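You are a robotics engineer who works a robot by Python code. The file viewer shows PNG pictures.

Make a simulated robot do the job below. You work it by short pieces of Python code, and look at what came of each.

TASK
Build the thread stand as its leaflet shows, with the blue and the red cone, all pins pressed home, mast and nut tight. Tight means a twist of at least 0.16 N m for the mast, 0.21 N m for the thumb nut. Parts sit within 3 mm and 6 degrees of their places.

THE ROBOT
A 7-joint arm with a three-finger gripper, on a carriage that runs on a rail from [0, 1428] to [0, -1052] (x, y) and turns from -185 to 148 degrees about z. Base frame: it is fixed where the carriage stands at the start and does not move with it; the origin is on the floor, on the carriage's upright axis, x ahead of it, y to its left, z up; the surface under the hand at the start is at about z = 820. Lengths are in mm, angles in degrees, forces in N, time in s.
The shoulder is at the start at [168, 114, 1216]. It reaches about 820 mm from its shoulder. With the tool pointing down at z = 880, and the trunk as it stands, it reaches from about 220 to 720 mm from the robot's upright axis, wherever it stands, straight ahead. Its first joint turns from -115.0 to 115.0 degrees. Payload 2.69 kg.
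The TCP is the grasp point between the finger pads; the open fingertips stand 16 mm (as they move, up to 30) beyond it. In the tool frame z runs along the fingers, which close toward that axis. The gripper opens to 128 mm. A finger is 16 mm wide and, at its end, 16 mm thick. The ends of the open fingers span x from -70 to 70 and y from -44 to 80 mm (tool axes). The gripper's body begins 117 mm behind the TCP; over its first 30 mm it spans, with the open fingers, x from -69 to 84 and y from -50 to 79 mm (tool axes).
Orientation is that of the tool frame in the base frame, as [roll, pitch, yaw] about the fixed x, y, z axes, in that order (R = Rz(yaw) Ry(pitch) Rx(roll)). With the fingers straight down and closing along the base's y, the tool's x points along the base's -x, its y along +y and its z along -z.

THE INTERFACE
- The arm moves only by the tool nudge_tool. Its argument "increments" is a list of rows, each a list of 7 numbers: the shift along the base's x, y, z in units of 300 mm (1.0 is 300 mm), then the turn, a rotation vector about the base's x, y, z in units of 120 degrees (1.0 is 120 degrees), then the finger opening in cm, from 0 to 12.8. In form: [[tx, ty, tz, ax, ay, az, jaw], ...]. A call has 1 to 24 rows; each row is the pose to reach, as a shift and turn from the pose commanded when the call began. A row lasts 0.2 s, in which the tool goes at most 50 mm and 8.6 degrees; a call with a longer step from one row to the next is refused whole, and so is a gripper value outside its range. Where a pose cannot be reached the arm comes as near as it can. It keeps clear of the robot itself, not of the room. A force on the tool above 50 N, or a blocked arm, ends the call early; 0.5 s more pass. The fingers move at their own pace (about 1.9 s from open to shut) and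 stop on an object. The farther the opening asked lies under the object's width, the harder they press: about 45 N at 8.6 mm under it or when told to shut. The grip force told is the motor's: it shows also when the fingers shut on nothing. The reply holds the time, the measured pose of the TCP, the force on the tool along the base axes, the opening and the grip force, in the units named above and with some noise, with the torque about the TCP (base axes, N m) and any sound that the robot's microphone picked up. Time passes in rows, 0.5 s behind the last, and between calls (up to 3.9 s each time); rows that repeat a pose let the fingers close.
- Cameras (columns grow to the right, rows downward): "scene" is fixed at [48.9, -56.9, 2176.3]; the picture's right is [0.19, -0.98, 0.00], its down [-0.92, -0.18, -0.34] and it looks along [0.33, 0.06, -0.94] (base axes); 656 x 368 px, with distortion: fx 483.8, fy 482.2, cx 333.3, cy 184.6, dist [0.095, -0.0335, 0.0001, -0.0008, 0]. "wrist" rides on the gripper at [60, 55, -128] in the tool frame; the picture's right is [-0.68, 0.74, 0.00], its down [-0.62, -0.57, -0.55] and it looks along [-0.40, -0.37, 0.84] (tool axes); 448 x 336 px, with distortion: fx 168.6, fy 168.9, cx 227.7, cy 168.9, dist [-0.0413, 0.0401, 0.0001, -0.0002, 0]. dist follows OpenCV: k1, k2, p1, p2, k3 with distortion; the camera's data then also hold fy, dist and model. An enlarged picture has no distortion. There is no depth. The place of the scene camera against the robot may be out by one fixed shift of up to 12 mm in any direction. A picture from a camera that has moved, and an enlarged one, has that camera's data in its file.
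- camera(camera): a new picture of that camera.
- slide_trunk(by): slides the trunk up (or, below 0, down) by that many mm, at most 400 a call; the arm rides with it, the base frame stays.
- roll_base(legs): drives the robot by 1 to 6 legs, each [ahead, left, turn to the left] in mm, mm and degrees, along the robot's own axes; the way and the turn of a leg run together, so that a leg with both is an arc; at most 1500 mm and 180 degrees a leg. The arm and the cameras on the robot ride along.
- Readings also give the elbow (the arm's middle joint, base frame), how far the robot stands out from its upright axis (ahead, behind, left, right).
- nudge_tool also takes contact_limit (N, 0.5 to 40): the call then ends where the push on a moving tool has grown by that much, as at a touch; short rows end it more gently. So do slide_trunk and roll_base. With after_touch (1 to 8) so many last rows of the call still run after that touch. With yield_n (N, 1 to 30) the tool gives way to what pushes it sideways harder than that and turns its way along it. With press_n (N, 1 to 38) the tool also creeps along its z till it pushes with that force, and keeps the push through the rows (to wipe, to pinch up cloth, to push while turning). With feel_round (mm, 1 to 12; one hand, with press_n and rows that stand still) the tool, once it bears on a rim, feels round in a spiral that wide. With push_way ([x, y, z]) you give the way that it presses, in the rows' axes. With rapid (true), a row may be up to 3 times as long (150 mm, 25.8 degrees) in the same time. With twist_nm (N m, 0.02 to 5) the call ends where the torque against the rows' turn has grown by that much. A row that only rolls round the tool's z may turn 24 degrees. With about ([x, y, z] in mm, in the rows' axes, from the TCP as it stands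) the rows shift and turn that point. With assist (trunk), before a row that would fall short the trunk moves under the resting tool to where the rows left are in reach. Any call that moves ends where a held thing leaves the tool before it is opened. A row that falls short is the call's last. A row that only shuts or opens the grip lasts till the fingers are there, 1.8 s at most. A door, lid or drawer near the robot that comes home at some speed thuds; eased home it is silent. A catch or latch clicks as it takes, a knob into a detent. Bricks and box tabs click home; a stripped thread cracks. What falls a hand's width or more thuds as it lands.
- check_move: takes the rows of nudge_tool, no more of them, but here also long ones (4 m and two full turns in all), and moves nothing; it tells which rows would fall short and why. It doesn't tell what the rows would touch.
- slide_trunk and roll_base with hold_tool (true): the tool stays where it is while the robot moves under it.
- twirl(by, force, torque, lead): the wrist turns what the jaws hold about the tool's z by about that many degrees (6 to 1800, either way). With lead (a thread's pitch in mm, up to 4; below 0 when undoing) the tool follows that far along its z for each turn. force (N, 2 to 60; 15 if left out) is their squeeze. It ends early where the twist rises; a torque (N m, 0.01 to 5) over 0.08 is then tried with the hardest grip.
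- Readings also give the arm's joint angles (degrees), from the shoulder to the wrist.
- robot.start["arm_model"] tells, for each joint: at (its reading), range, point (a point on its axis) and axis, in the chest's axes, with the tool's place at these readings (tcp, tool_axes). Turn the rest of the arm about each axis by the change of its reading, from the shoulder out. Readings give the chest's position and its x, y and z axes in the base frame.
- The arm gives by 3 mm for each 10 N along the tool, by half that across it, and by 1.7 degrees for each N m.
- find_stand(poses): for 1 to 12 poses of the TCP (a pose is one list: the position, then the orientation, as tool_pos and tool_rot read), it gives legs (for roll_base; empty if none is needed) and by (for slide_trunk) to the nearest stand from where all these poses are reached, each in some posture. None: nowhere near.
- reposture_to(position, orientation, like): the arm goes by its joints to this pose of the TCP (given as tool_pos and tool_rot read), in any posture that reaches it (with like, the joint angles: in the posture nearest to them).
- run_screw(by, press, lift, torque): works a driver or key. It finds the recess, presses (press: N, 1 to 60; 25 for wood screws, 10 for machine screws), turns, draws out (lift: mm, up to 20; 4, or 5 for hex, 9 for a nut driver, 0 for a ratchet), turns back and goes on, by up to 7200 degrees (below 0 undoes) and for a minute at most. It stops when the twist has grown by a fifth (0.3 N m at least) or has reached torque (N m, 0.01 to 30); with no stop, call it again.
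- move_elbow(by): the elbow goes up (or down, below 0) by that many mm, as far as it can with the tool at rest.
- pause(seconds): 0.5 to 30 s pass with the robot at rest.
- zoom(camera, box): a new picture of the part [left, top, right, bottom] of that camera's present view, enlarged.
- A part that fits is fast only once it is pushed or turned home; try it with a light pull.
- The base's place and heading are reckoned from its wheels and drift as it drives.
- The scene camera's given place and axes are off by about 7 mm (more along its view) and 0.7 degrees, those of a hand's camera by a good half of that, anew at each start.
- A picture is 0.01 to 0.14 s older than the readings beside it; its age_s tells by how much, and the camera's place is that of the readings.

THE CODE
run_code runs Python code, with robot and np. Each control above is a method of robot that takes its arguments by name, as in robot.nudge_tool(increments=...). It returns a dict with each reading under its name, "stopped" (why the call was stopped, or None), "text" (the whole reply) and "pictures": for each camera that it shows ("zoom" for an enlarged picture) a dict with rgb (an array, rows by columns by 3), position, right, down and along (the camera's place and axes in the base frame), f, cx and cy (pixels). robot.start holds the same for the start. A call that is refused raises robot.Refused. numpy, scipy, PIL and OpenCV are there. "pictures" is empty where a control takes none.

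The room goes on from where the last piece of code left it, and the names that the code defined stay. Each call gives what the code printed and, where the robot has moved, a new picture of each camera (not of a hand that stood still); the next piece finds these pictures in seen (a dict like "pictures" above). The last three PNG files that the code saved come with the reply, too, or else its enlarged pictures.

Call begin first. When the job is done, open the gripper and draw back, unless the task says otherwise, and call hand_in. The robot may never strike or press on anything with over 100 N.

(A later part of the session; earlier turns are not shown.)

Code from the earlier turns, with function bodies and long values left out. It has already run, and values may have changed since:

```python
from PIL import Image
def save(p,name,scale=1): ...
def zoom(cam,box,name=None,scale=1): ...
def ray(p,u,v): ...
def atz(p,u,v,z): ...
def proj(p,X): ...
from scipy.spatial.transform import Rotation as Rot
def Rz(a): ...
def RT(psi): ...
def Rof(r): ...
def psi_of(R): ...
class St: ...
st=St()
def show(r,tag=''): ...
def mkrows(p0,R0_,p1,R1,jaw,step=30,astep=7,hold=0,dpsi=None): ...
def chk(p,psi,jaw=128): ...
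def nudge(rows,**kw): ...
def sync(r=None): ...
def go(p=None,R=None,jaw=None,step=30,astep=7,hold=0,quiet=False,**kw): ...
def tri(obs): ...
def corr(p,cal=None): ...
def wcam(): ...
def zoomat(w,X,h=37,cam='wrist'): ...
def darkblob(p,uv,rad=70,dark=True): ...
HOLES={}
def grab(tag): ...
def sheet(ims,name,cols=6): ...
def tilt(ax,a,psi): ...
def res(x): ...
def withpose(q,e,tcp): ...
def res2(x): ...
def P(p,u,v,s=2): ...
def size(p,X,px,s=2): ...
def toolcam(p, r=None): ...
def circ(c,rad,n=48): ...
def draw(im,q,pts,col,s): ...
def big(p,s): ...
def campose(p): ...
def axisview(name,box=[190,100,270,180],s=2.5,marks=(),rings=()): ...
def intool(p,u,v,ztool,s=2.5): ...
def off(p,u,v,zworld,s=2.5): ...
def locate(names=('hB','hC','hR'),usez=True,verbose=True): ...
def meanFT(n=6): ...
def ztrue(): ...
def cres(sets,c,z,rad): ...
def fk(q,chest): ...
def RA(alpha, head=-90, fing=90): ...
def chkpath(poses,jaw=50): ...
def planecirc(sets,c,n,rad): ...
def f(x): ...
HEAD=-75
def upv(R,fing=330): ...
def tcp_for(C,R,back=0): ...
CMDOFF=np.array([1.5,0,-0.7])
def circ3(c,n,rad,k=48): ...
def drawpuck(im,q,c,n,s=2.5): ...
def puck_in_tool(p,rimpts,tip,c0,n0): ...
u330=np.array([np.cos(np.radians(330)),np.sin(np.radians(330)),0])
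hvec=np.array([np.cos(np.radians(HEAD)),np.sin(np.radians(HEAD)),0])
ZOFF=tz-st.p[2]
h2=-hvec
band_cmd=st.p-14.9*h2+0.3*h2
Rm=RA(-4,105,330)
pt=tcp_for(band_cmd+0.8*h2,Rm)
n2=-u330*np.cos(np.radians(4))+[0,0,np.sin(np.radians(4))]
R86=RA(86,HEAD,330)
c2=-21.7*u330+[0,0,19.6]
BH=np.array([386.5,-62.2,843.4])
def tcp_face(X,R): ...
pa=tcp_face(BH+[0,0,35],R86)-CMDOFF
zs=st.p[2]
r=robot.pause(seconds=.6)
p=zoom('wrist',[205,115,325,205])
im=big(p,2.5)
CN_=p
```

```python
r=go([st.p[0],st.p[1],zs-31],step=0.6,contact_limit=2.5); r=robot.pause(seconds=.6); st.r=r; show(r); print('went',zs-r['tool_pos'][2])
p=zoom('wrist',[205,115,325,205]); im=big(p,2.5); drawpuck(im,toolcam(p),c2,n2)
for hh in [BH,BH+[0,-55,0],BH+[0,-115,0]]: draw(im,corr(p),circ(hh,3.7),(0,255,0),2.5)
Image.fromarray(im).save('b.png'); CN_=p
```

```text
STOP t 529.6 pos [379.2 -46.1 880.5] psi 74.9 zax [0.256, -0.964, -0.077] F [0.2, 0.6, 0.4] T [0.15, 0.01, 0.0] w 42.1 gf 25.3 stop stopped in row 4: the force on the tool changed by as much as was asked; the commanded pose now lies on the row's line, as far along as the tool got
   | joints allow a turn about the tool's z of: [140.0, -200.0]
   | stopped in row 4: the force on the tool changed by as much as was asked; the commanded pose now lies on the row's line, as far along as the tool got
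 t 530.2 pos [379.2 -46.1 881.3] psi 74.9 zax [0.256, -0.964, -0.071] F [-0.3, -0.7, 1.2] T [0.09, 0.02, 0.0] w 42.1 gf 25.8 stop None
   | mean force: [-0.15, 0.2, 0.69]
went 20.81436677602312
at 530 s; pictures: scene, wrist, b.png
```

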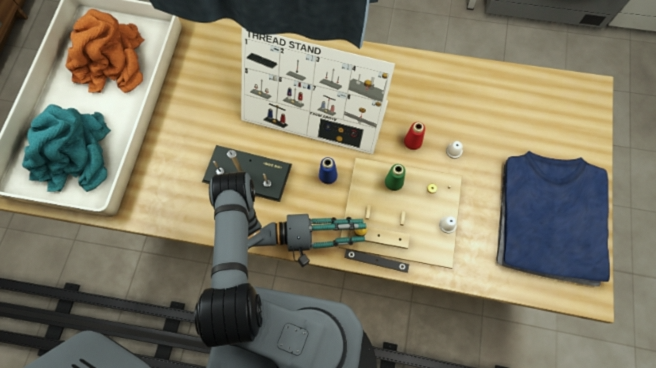

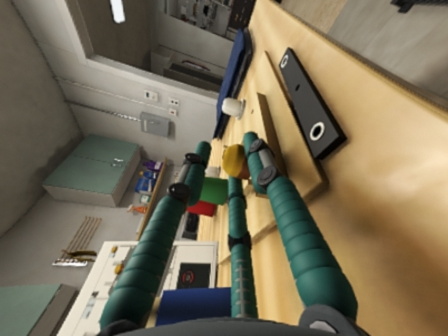

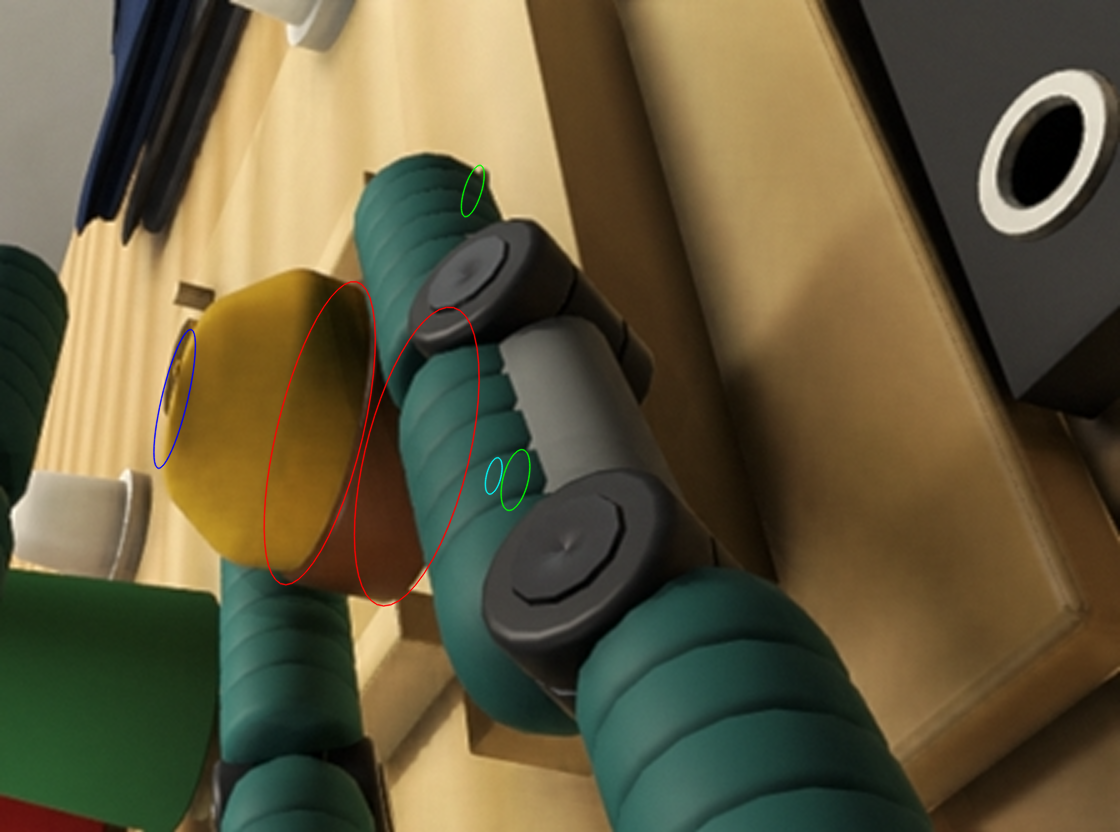

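```python
r=go(st.p+[0,0,8],step=3,hold=2)
tipT=c2+11.5*n2
R80=RA(80,HEAD,330)
# aim the middle of the inserted length at the hole
pa=BH+[0,0,7]-R80@tipT-CMDOFF-np.array([0.4,-0.3,-0.6])
print(pa,st.p, R80@n2)
r=go(pa,R=R80,step=3,astep=1,contact_limit=3); r=robot.pause(seconds=.6); st.r=r
p=zoom('wrist',[205,115,325,205]); im=big(p,2.5); drawpuck(im,toolcam(p),c2,n2)
for hh in [BH,BH+[0,-55,0],BH+[0,-115,0]]: draw(im,corr(p),circ(hh,3.7),(0,255,0),2.5)
Image.fromarray(im).save('a.png')
Pc,Rc=campose(p); print('tip by cam',Pc+Rc@tipT,'by tool',np.array(r['tool_pos'])+[1.5,-.2,-1.2]+Rof(r)@tipT)
zs=st.p[2]
r=go([st.p[0],st.p[1],zs-14.5],step=0.7,contact_limit=2.5); r=robot.pause(seconds=.6); st.r=r; show(r); print('went',zs-r['tool_pos'][2])
p=zoom('wrist',[205,115,325,205]); im=big(p,2.5); drawpuck(im,toolcam(p),c2,n2)
for hh in [BH,BH+[0,-55,0],BH+[0,-115,0]]: draw(im,corr(p),circ(hh,3.7),(0,255,0),2.5)
Image.fromarray(im).save('b.png'); CN_=p
```

```text
t 531.2 pos [379. -44. 888.] psi 75.0 zax [0.256, -0.964, -0.069] F [-0.3, -0.7, 0.4] T [-0.01, -0.01, 0.01] w 42.1 gf 25.5 stop None
   | mean force: [-0.11, -0.42, 0.02]
   | joints allow a turn about the tool's z of: [140.0, -200.0]
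[380.89 -48.06 887.91] [379.2 -46.1 888.5] [-0.03  0.1  -0.99]
 t 532.8 pos [380.9 -47.5 889.7] psi 75.3 zax [0.258, -0.951, -0.167] F [-0.2, 0.6, -0.1] T [0.02, -0.01, 0.02] w 42.1 gf 25.5 stop None
   | joints allow a turn about the tool's z of: [130.0, -210.0]
tip by cam [386.86 -61.79 851.78] by tool [386.1  -61.72 852.51]
 t 537.8 pos [380.8 -47.  875.1] psi 75.2 zax [0.256, -0.953, -0.164] F [-0.2, 0.5, -0.3] T [0.01, -0.02, 0.01] w 42.1 gf 25.6 stop None
   | joints allow a turn about the tool's z of: [140.0, -210.0]
 t 538.4 pos [380.9 -47.  875.2] psi 75.1 zax [0.256, -0.952, -0.166] F [0.6, -0.6, -0.2] T [0.01, -0.03, 0.01] w 42.1 gf 25.7 stop None
   | mean force: [0.14, -0.35, 0.13]
went 12.710834319371884
at 538 s; pictures: scene, wrist, a.png, b.png
```

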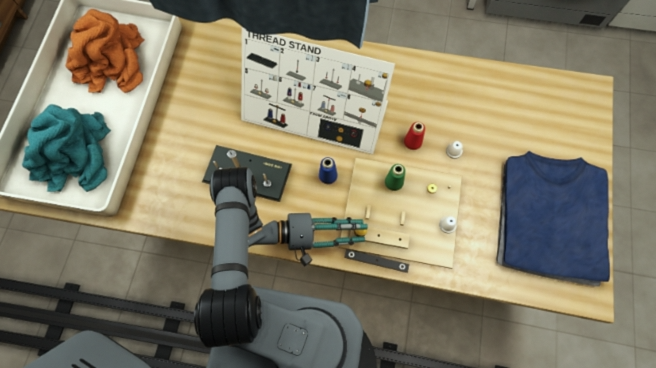

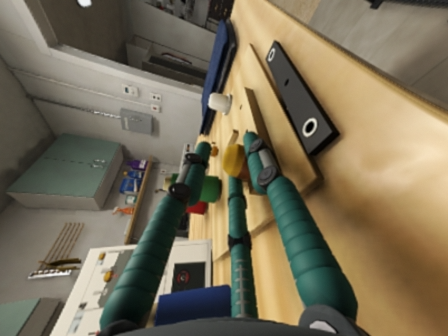

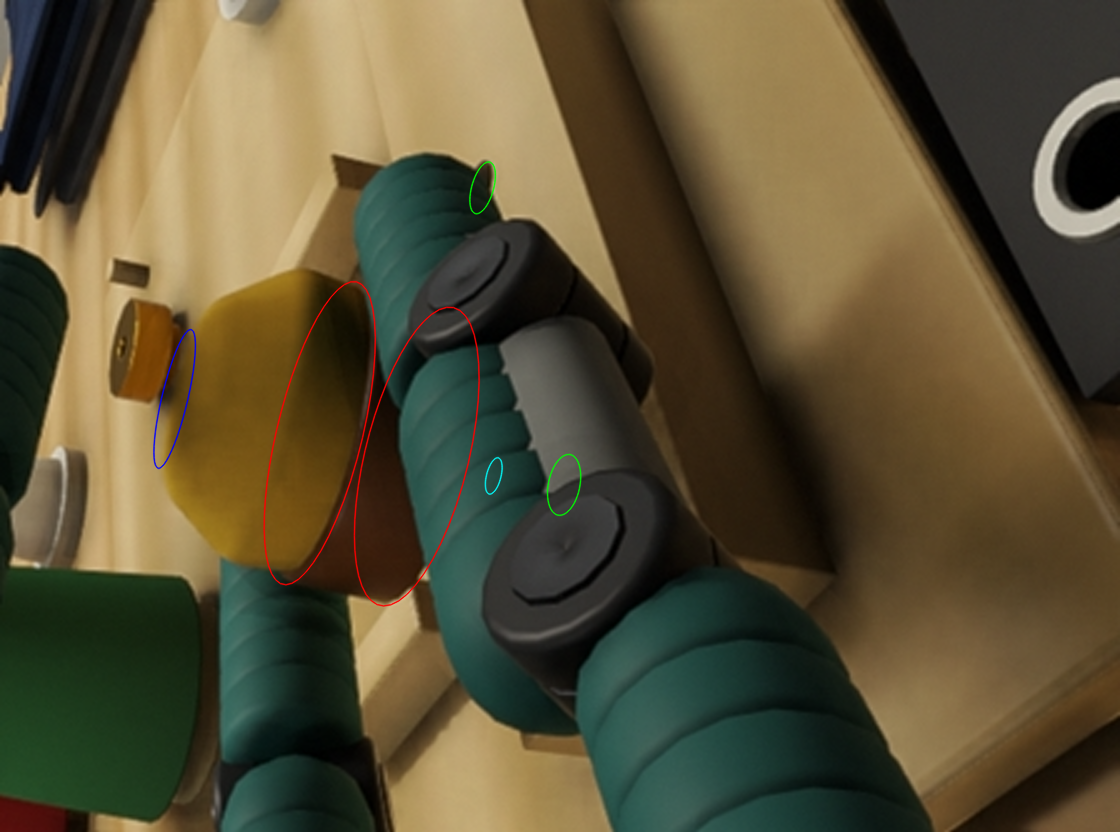

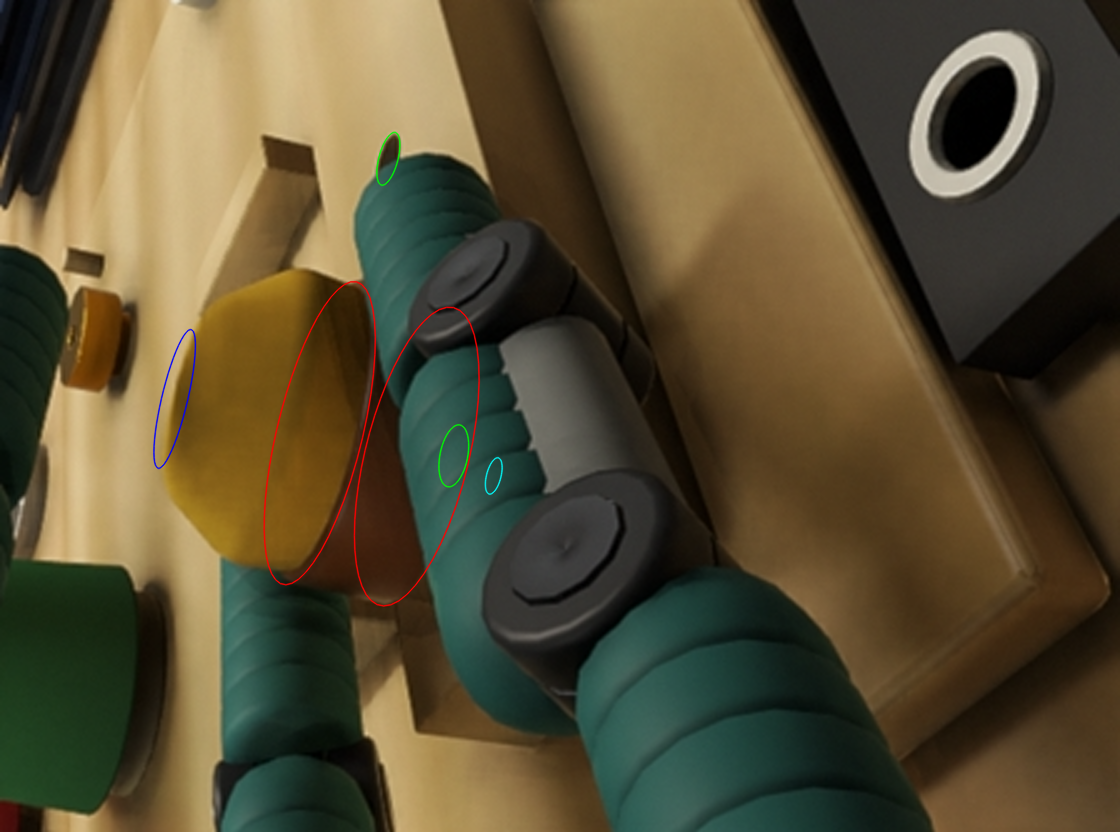

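```python
r=go(st.p+[0,0,-1],step=0.5,contact_limit=2.5)
r=go(jaw=46,hold=4)
r=go(st.p+[0,0,3],jaw=54,step=1,hold=3)
p=zoom('wrist',[205,115,325,205]); im=big(p,2.5); drawpuck(im,corr(p),BH,np.array([0,0,-1.])); Image.fromarray(im).save('a.png')
r=go(st.p+[0,0,12]-35*st.R[:,2],step=4,contact_limit=3)
r=go(st.p+[0,0,40],step=10,contact_limit=3)
p=zoom('wrist',[225,95,345,185]); im=big(p,2.5); drawpuck(im,corr(p),BH,np.array([0,0,-1.])); Image.fromarray(im).save('b.png')
zoom('scene',[320,200,390,255],'c.png',1.6)
```

```text
t 539.0 pos [380.7 -46.8 872.7] psi 75.0 zax [0.256, -0.952, -0.166] F [1.3, -0.2, -0.1] T [0.0, 0.03, 0.0] w 42.1 gf 25.9 stop None
   | joints allow a turn about the tool's z of: [140.0, -210.0]
 t 540.4 pos [380.6 -46.8 872.7] psi 75.0 zax [0.256, -0.952, -0.166] F [-0.5, 0.8, 0.1] T [0.01, -0.03, 0.01] w 45.7 gf 0.0 stop None
   | mean force: [0.09, 0.22, -0.12]
   | joints allow a turn about the tool's z of: [140.0, -210.0]
 t 541.7 pos [381.8 -46.6 875.2] psi 75.0 zax [0.256, -0.952, -0.166] F [-0.3, 0.3, -0.1] T [-0.04, -0.01, 0.01] w 53.3 gf 0.1 stop None
   | mean force: [-0.09, 0.36, -0.13]
   | joints allow a turn about the tool's z of: [140.0, -210.0]
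 t 544.2 pos [373.  -13.4 893.4] psi 75.0 zax [0.257, -0.952, -0.167] F [-0.6, -0.6, 0.5] T [0.04, 0.01, -0.01] w 54.1 gf 0.2 stop None
   | joints allow a turn about the tool's z of: [170.0, -200.0]
 t 546.2 pos [373.3 -14.3 935.1] psi 75.1 zax [0.257, -0.952, -0.168] F [0.6, -0.1, -1.2] T [-0.02, 0.01, -0.02] w 54.1 gf 0.1 stop None
   | joints allow a turn about the tool's z of: [170.0, -210.0]
at 546 s; pictures: scene, wrist, a.png, b.png, c.png
```

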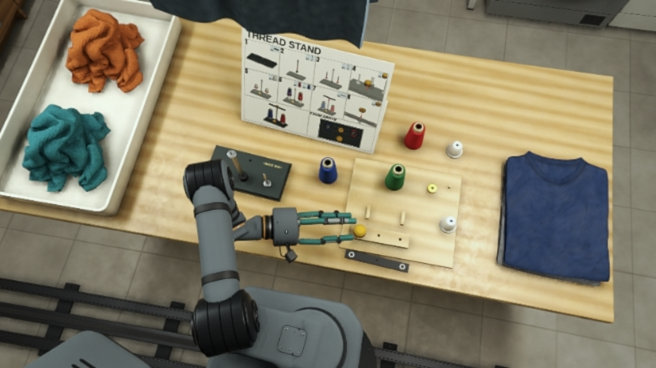

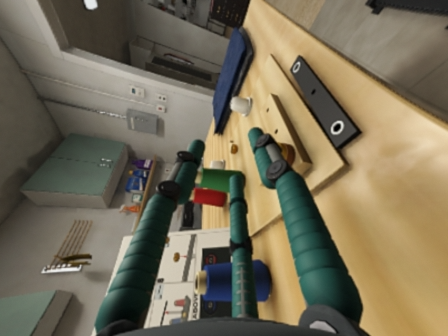

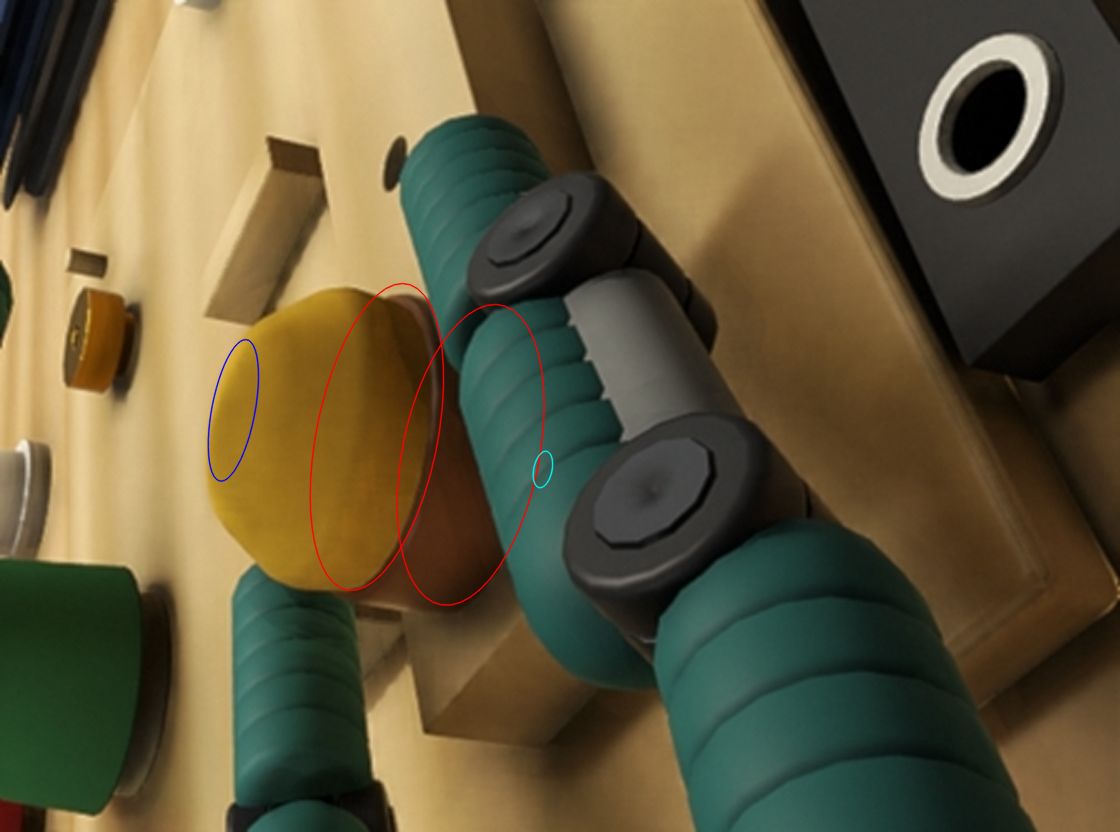

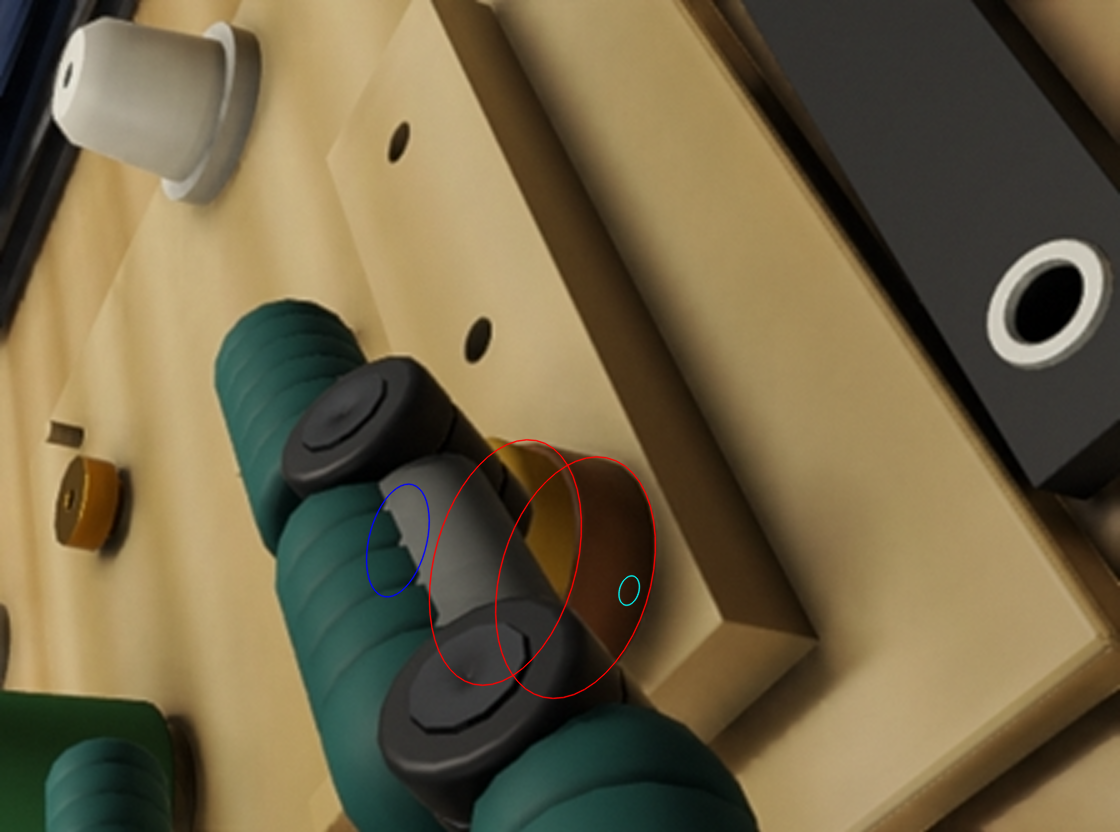

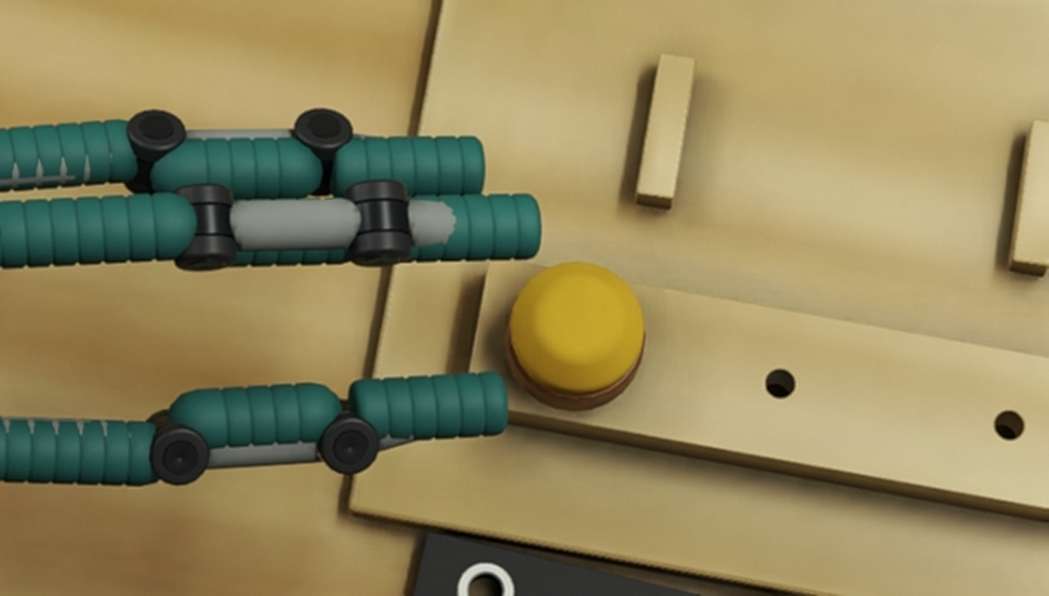

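```python
go([st.p[0],st.p[1],1000],step=15,quiet=True)
go([385,10,1000],R=RA(45,HEAD,330),astep=4,step=15,quiet=True)
go([400,-20,1000],R=RA(0,HEAD,330),astep=4,step=15,quiet=True)
go([385,-62,1000],R=0,astep=6,jaw=50,step=15,quiet=True)
r=go([385,-62,925],step=12,contact_limit=3); r=robot.pause(seconds=.5); st.r=r; print(r['joint angles'])
tz=ztrue(); ZOFF=tz-st.p[2]; print(tz)
CD=axisview('a.png',box=[185,105,275,173],rings=[(tz-843.4,17.7),(tz-855.4,17.7),(tz-871,10)])
```

```text
t 559.0 pos [385.7 -60.  924.4] psi 0.1 zax [-0.012, -0.004, -1.0] F [-0.5, -0.3, -0.3] T [0.0, 0.0, 0.0] w 49.9 gf 0.6 stop None
   | joints allow a turn about the tool's z of: [210.0, -300.0]
[-43.2, 81.2, 37.0, 134.3, -5.6, 10.2, -37.6]
924.4321261599999
at 560 s; pictures: scene, wrist, a.png
```

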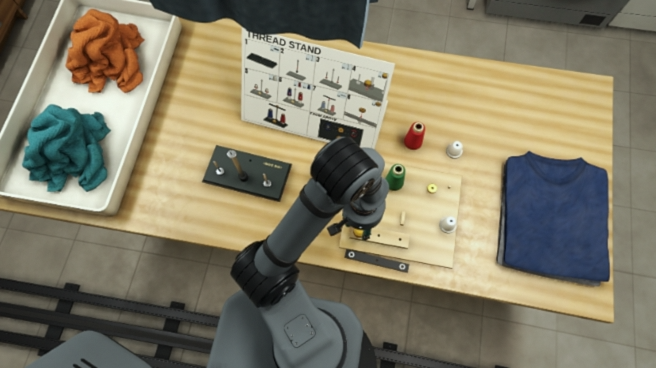

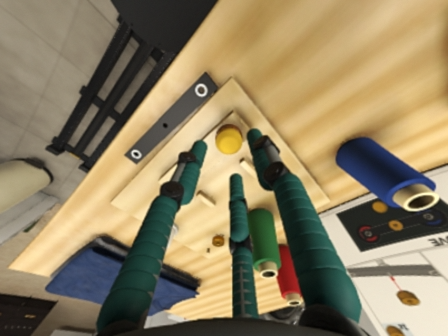

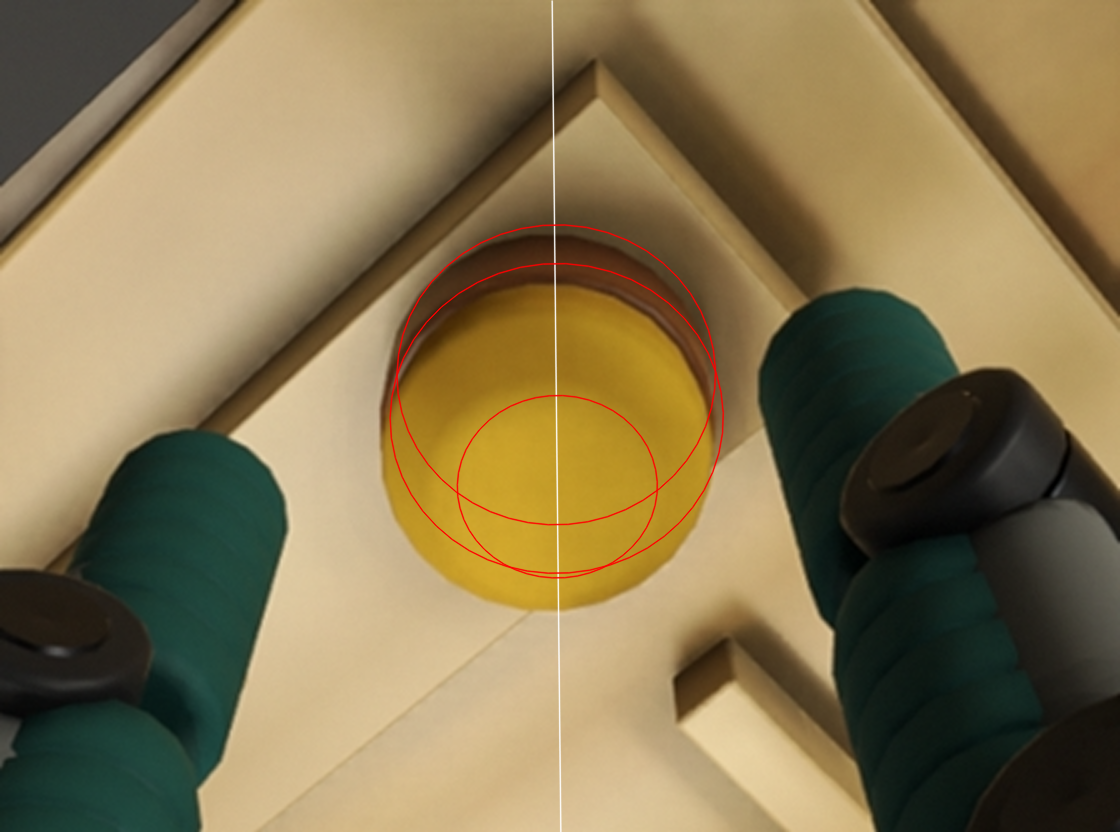

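```python
def straighten(psi=None,R=None):
    w=wcam(); Rm=Rot.from_matrix([campose(w)[1],Rof(st.r)]).mean().as_matrix()
    st.R=Rm; return go(R=(RT(psi) if R is None else R),quiet=True)
straighten(0); r=robot.pause(seconds=.5); st.r=r; show(r)
tz=ztrue(); ZOFF=tz-st.p[2]
r=go([385,-62.8,905],step=8,contact_limit=3);  r=robot.pause(seconds=.5); st.r=r
tz=ztrue(); ZOFF=tz-st.p[2]
CD=axisview('a.png',box=[185,105,275,173],rings=[(tz-843.4,17.7),(tz-855.4,17.7),(tz-871,10)])
```

```text
t 560.6 pos [385.7 -59.1 924.3] psi 0.1 zax [0.003, -0.003, -1.0] F [1.2, 0.3, 0.1] T [0.0, 0.02, -0.02] w 49.9 gf 0.0 stop None
   | mean force: [0.06, -0.41, -0.04]
 t 561.8 pos [386.5 -60.4 904.1] psi 0.1 zax [0.003, -0.003, -1.0] F [-0.7, 0.5, -0.7] T [0.02, -0.04, -0.02] w 49.8 gf 0.1 stop None
   | joints allow a turn about the tool's z of: [360.0, -290.0]
at 562 s; pictures: scene, wrist, a.png
```

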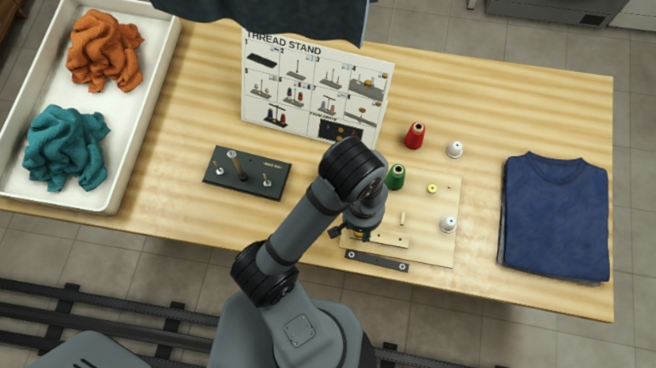

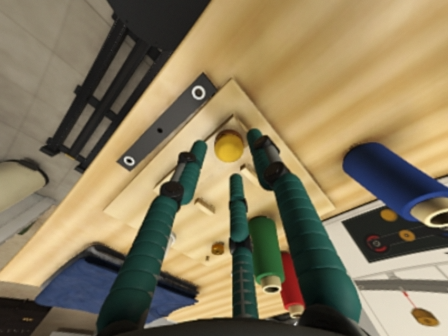

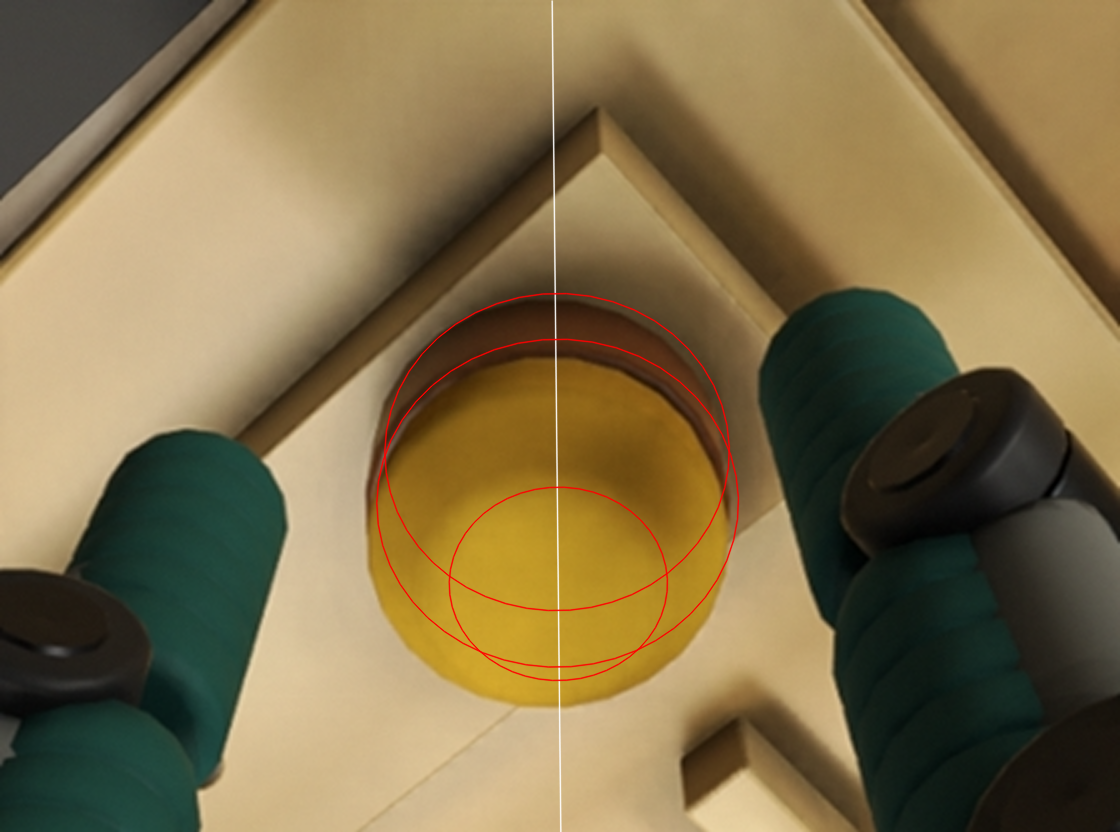

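```python
d=off(CD,550,458,843.4); print(d)
XY=st.p[:2]+d
r=go([*XY,877-ZOFF],step=5,contact_limit=3); r=robot.pause(seconds=.5); st.r=r
tz=ztrue(); CZ=tz-843.4; print(CZ)
go(jaw=40,hold=1,quiet=True); r=go(jaw=26,hold=3)
r=go(st.p+[0,0,25],step=4,contact_limit=6)
CD=axisview('a.png',box=[185,115,275,183],rings=[(CZ,17.7),(CZ-12,17.7)])
go([st.p[0],st.p[1],1000],step=20,quiet=True)
go([430,50,1120],R=-40,step=25,quiet=True)
hC=HOLES['hC']
RC=RA(-3.5,-4.2,90)
tipC=np.array([0,0,CZ+11.5])
pc=hC+[0,0,45]-RC@tipC-CMDOFF; print(pc)
go([pc[0]+10,pc[1],1120],R=RC,step=25,quiet=True)
r=go([pc[0]+6,pc[1],pc[2]+20],step=15,contact_limit=3); r=robot.pause(seconds=.5); st.r=r; print(r['joint angles'])
p=axisview('b.png',box=[160,90,310,202],rings=[(CZ,17.7)],marks=[(hC,3.5)])
```

```text
[-0.52 -0.42]
 t 563.8 pos [385.8 -60.9 878.7] psi 0.1 zax [0.002, -0.002, -1.0] F [0.1, -0.5, 0.6] T [0.03, 0.02, 0.03] w 49.8 gf 0.0 stop None
   | joints allow a turn about the tool's z of: [360.0, -290.0]
34.545326390000014
 t 566.7 pos [385.9 -60.9 879.1] psi 0.1 zax [0.003, -0.003, -1.0] F [0.5, -0.1, 0.1] T [-0.02, 0.03, -0.03] w 35.1 gf 36.4 stop None
   | mean force: [0.1, 0.09, -0.09]
   | joints allow a turn about the tool's z of: [360.0, -290.0]
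 t 568.5 pos [385.4 -60.6 904. ] psi 0.1 zax [0.003, -0.002, -1.0] F [0.4, 0.7, -0.7] T [0.0, -0.02, -0.03] w 35.1 gf 36.1 stop None
   | joints allow a turn about the tool's z of: [210.0, -300.0]
[545.3  293.33 931.64]
 t 582.0 pos [551.2 295.4 953.2] psi -94.1 zax [-0.063, 0.006, -0.998] F [0.2, 0.3, 0.3] T [0.0, 0.0, 0.0] w 35.1 gf 36.7 stop None
   | joints allow a turn about the tool's z of: [80.0, -280.0]
[-66.1, 47.4, 56.9, 68.7, -16.8, 67.6, 93.3]
at 582 s; pictures: scene, wrist, a.png, b.png
```

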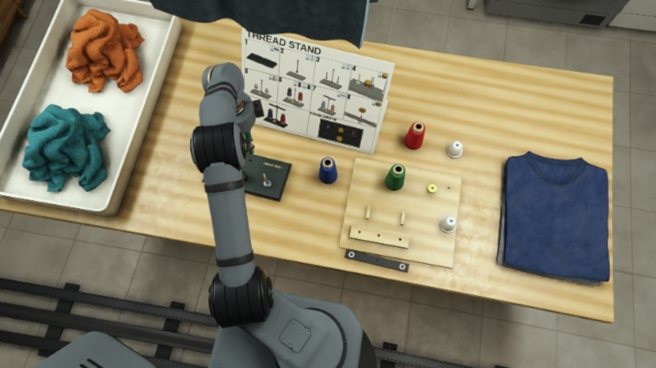

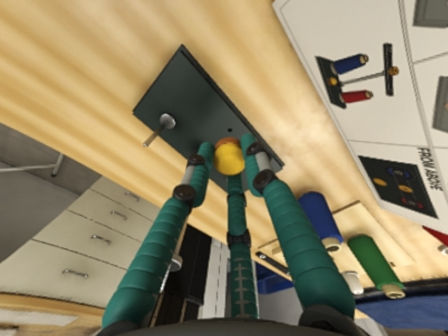

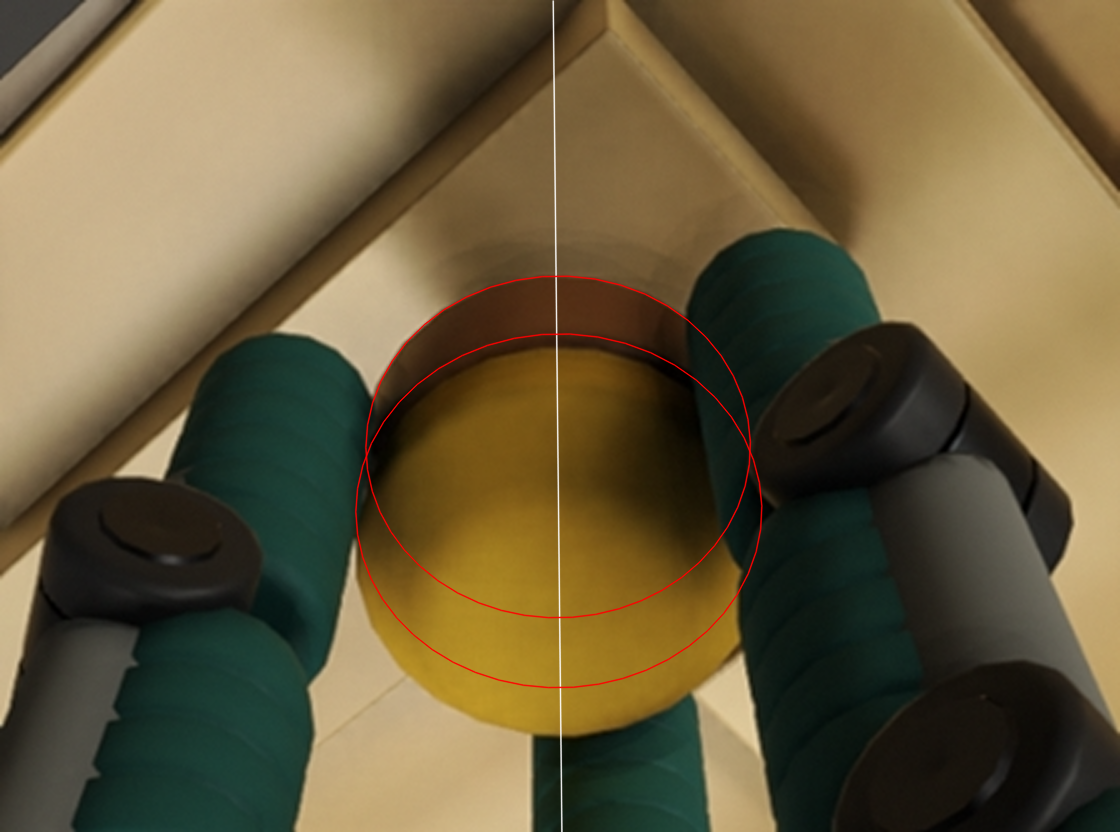

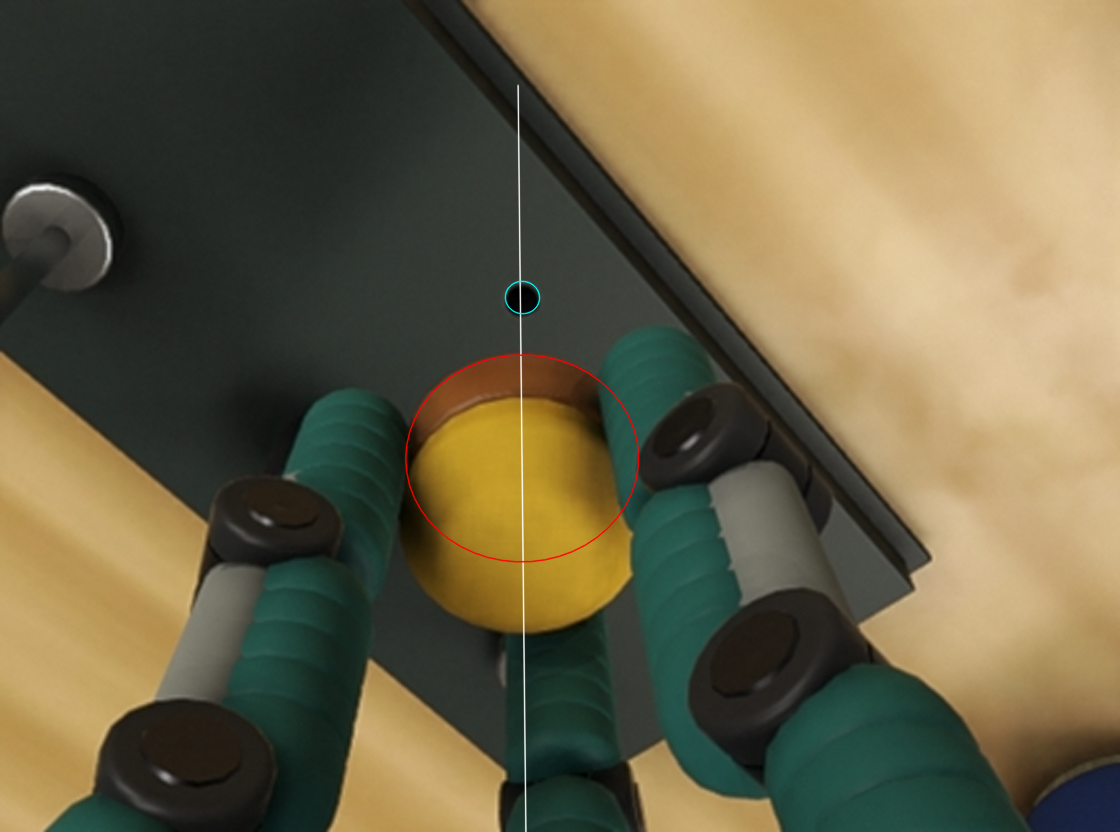

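```python
r=go([pc[0]+2,pc[1]-1.5,pc[2]+6],step=6,contact_limit=3); r=robot.pause(seconds=.5); st.r=r
ZOFF=ztrue()-st.p[2]
Pt,Rt=locate(('hC',))
tip=Pt+Rt@tipC; print(tip)
p=axisview('a.png',box=[185,100,275,168],rings=[(CZ,17.7)],marks=[(hC,3.5)])
tgt=st.p+(hC+[0,0,6]-tip)-6*(RC[:,2]*[1,1,0])
r=go(tgt,step=6,contact_limit=3); r=robot.pause(seconds=.5); st.r=r; show(r)
zs=st.p[2]
r=go(st.p+19*RC[:,2],step=0.8,contact_limit=4); r=robot.pause(seconds=.6); st.r=r; show(r); print('went',zs-r['tool_pos'][2], 'face z',ztrue()-CZ)
p=axisview('b.png',box=[185,115,275,183],rings=[(CZ,17.7),(CZ-12,17.7)])
```

```text
t 583.6 pos [548.1 293.4 937.2] psi -94.1 zax [-0.063, 0.006, -0.998] F [-0.1, -0.6, 0.0] T [0.02, 0.01, -0.02] w 35.1 gf 36.5 stop None
   | joints allow a turn about the tool's z of: [80.0, -280.0]
TCP [548.32 293.41 936.48] minus cmd [ 1.02  1.57 -1.16] rot [0. 0. 0.] res [ 0. -0.  0.  0.  0.  0.]
[545.52 293.61 890.52]
 t 586.4 pos [545.9 294.4 892.1] psi -94.1 zax [-0.063, 0.006, -0.998] F [0.1, -0.1, 0.2] T [-0.01, 0.02, 0.03] w 35.1 gf 36.4 stop None
   | joints allow a turn about the tool's z of: [80.0, -280.0]
 t 586.9 pos [546.1 294.5 892.4] psi -94.1 zax [-0.063, 0.006, -0.998] F [0.2, -1.0, -1.4] T [0.01, -0.01, -0.01] w 35.1 gf 35.7 stop None
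   | mean force: [-0.05, 0.02, -0.07]
STOP t 590.7 pos [545.2 293.2 883.9] psi -94.1 zax [-0.063, 0.006, -0.998] F [0.3, -1.2, -0.1] T [-0.01, 0.03, -0.01] w 35.1 gf 36.3 stop stopped in row 17: the force on the tool changed by as much as was asked; the commanded pose now lies on the row's line, as far along as the tool got
   | joints allow a turn about the tool's z of: [80.0, -280.0]
   | stopped in row 17: the force on the tool changed by as much as was asked; the commanded pose now lies on the row's line, as far along as the tool got
 t 591.3 pos [545.3 293.3 884. ] psi -94.1 zax [-0.063, 0.006, -0.998] F [-0.1, -0.8, 0.0] T [0.0, 0.04, -0.01] w 35.1 gf 35.9 stop None
   | mean force: [-0.19, -0.13, -0.05]
went 9.105333653971798 face z 847.6821427
at 591 s; pictures: scene, wrist, a.png, b.png
```

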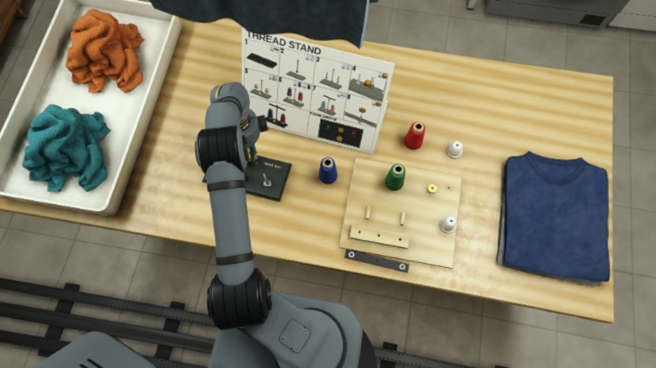

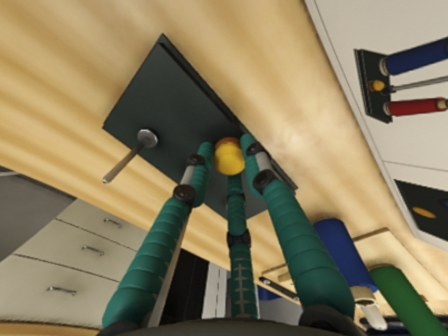

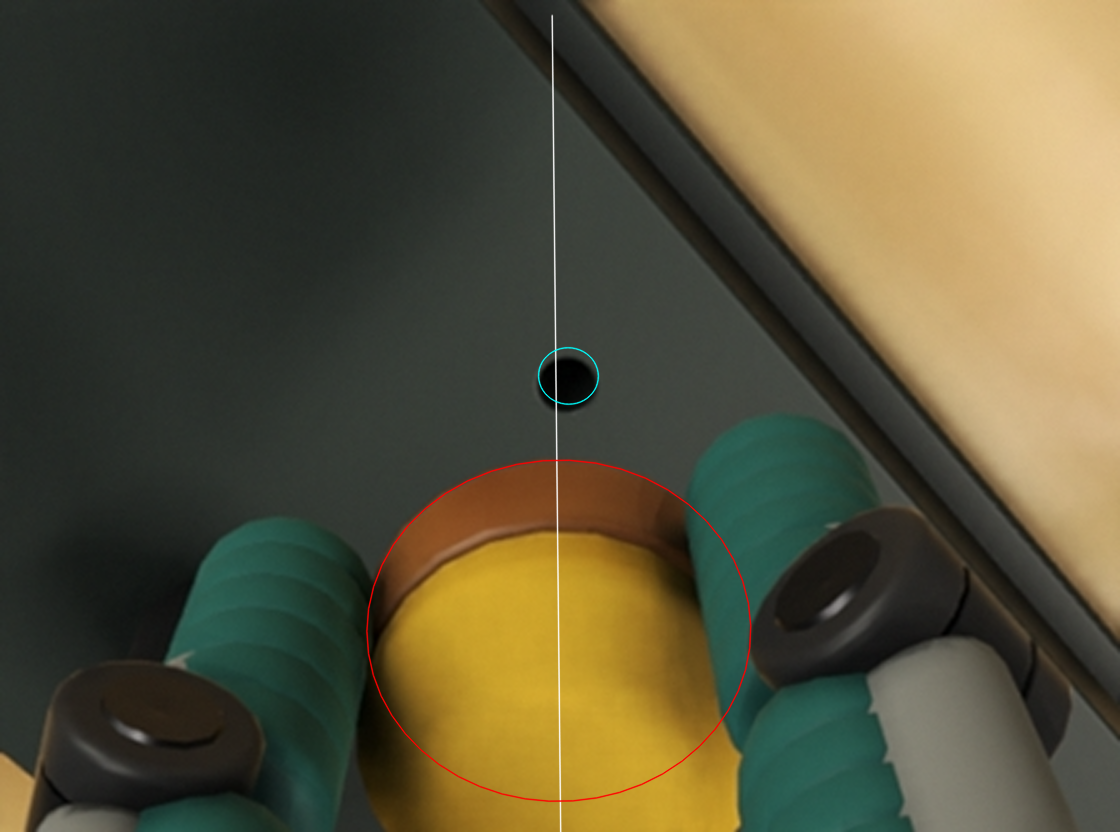

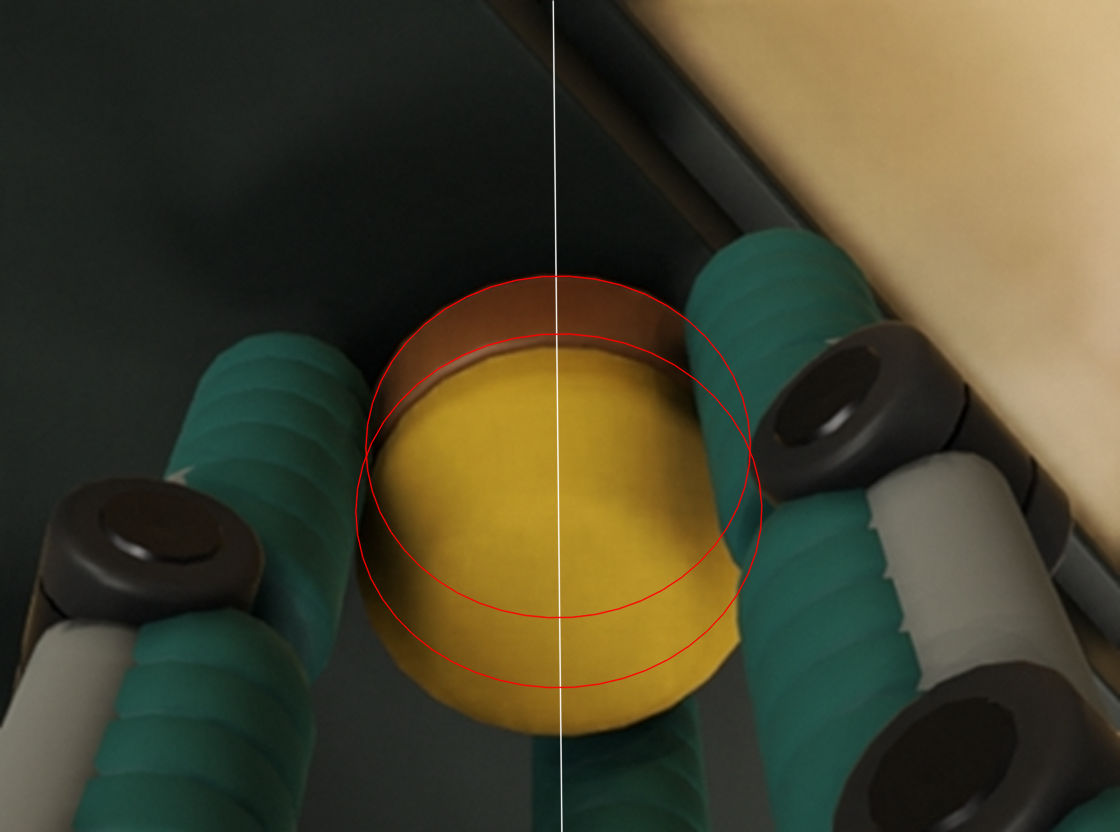

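```python
r=nudge([[0,0,0,0,0,0,2.6]]*4,press_n=14,feel_round=2.0); show(r); sync()
r=robot.pause(seconds=.7); st.r=r; show(r); print('face z',ztrue()-CZ)
p=axisview('b.png',box=[185,115,275,183],rings=[(CZ,17.7),(CZ-12,17.7)])
```

```text
t 593.4 pos [542.3 294.2 873.2] psi -94.1 zax [-0.031, 0.001, -1.0] F [-3.5, -0.8, 2.7] T [-0.06, -0.23, 0.03] w 35.1 gf 36.4 stop stopped in row 4: it sank and bears again, or is held from two sides; the commanded pose is now the measured one
   | mean force: [-1.71, -0.31, 4.39]
   | joints allow a turn about the tool's z of: [80.0, -280.0]
   | the tool went since the first touch: [-1.4, 0.0, -1.0]
   | heard: snap
   | stopped in row 4: it sank and bears again, or is held from two sides; the commanded pose is now the measured one
 t 594.1 pos [542.3 294.2 873.2] psi -94.1 zax [-0.031, 0.001, -1.0] F [-2.8, -1.4, 1.2] T [-0.02, -0.08, 0.01] w 35.1 gf 36.6 stop None
   | mean force: [-3.41, -1.06, 2.18]
face z 837.053095765
at 594 s; pictures: scene, wrist, b.png
```

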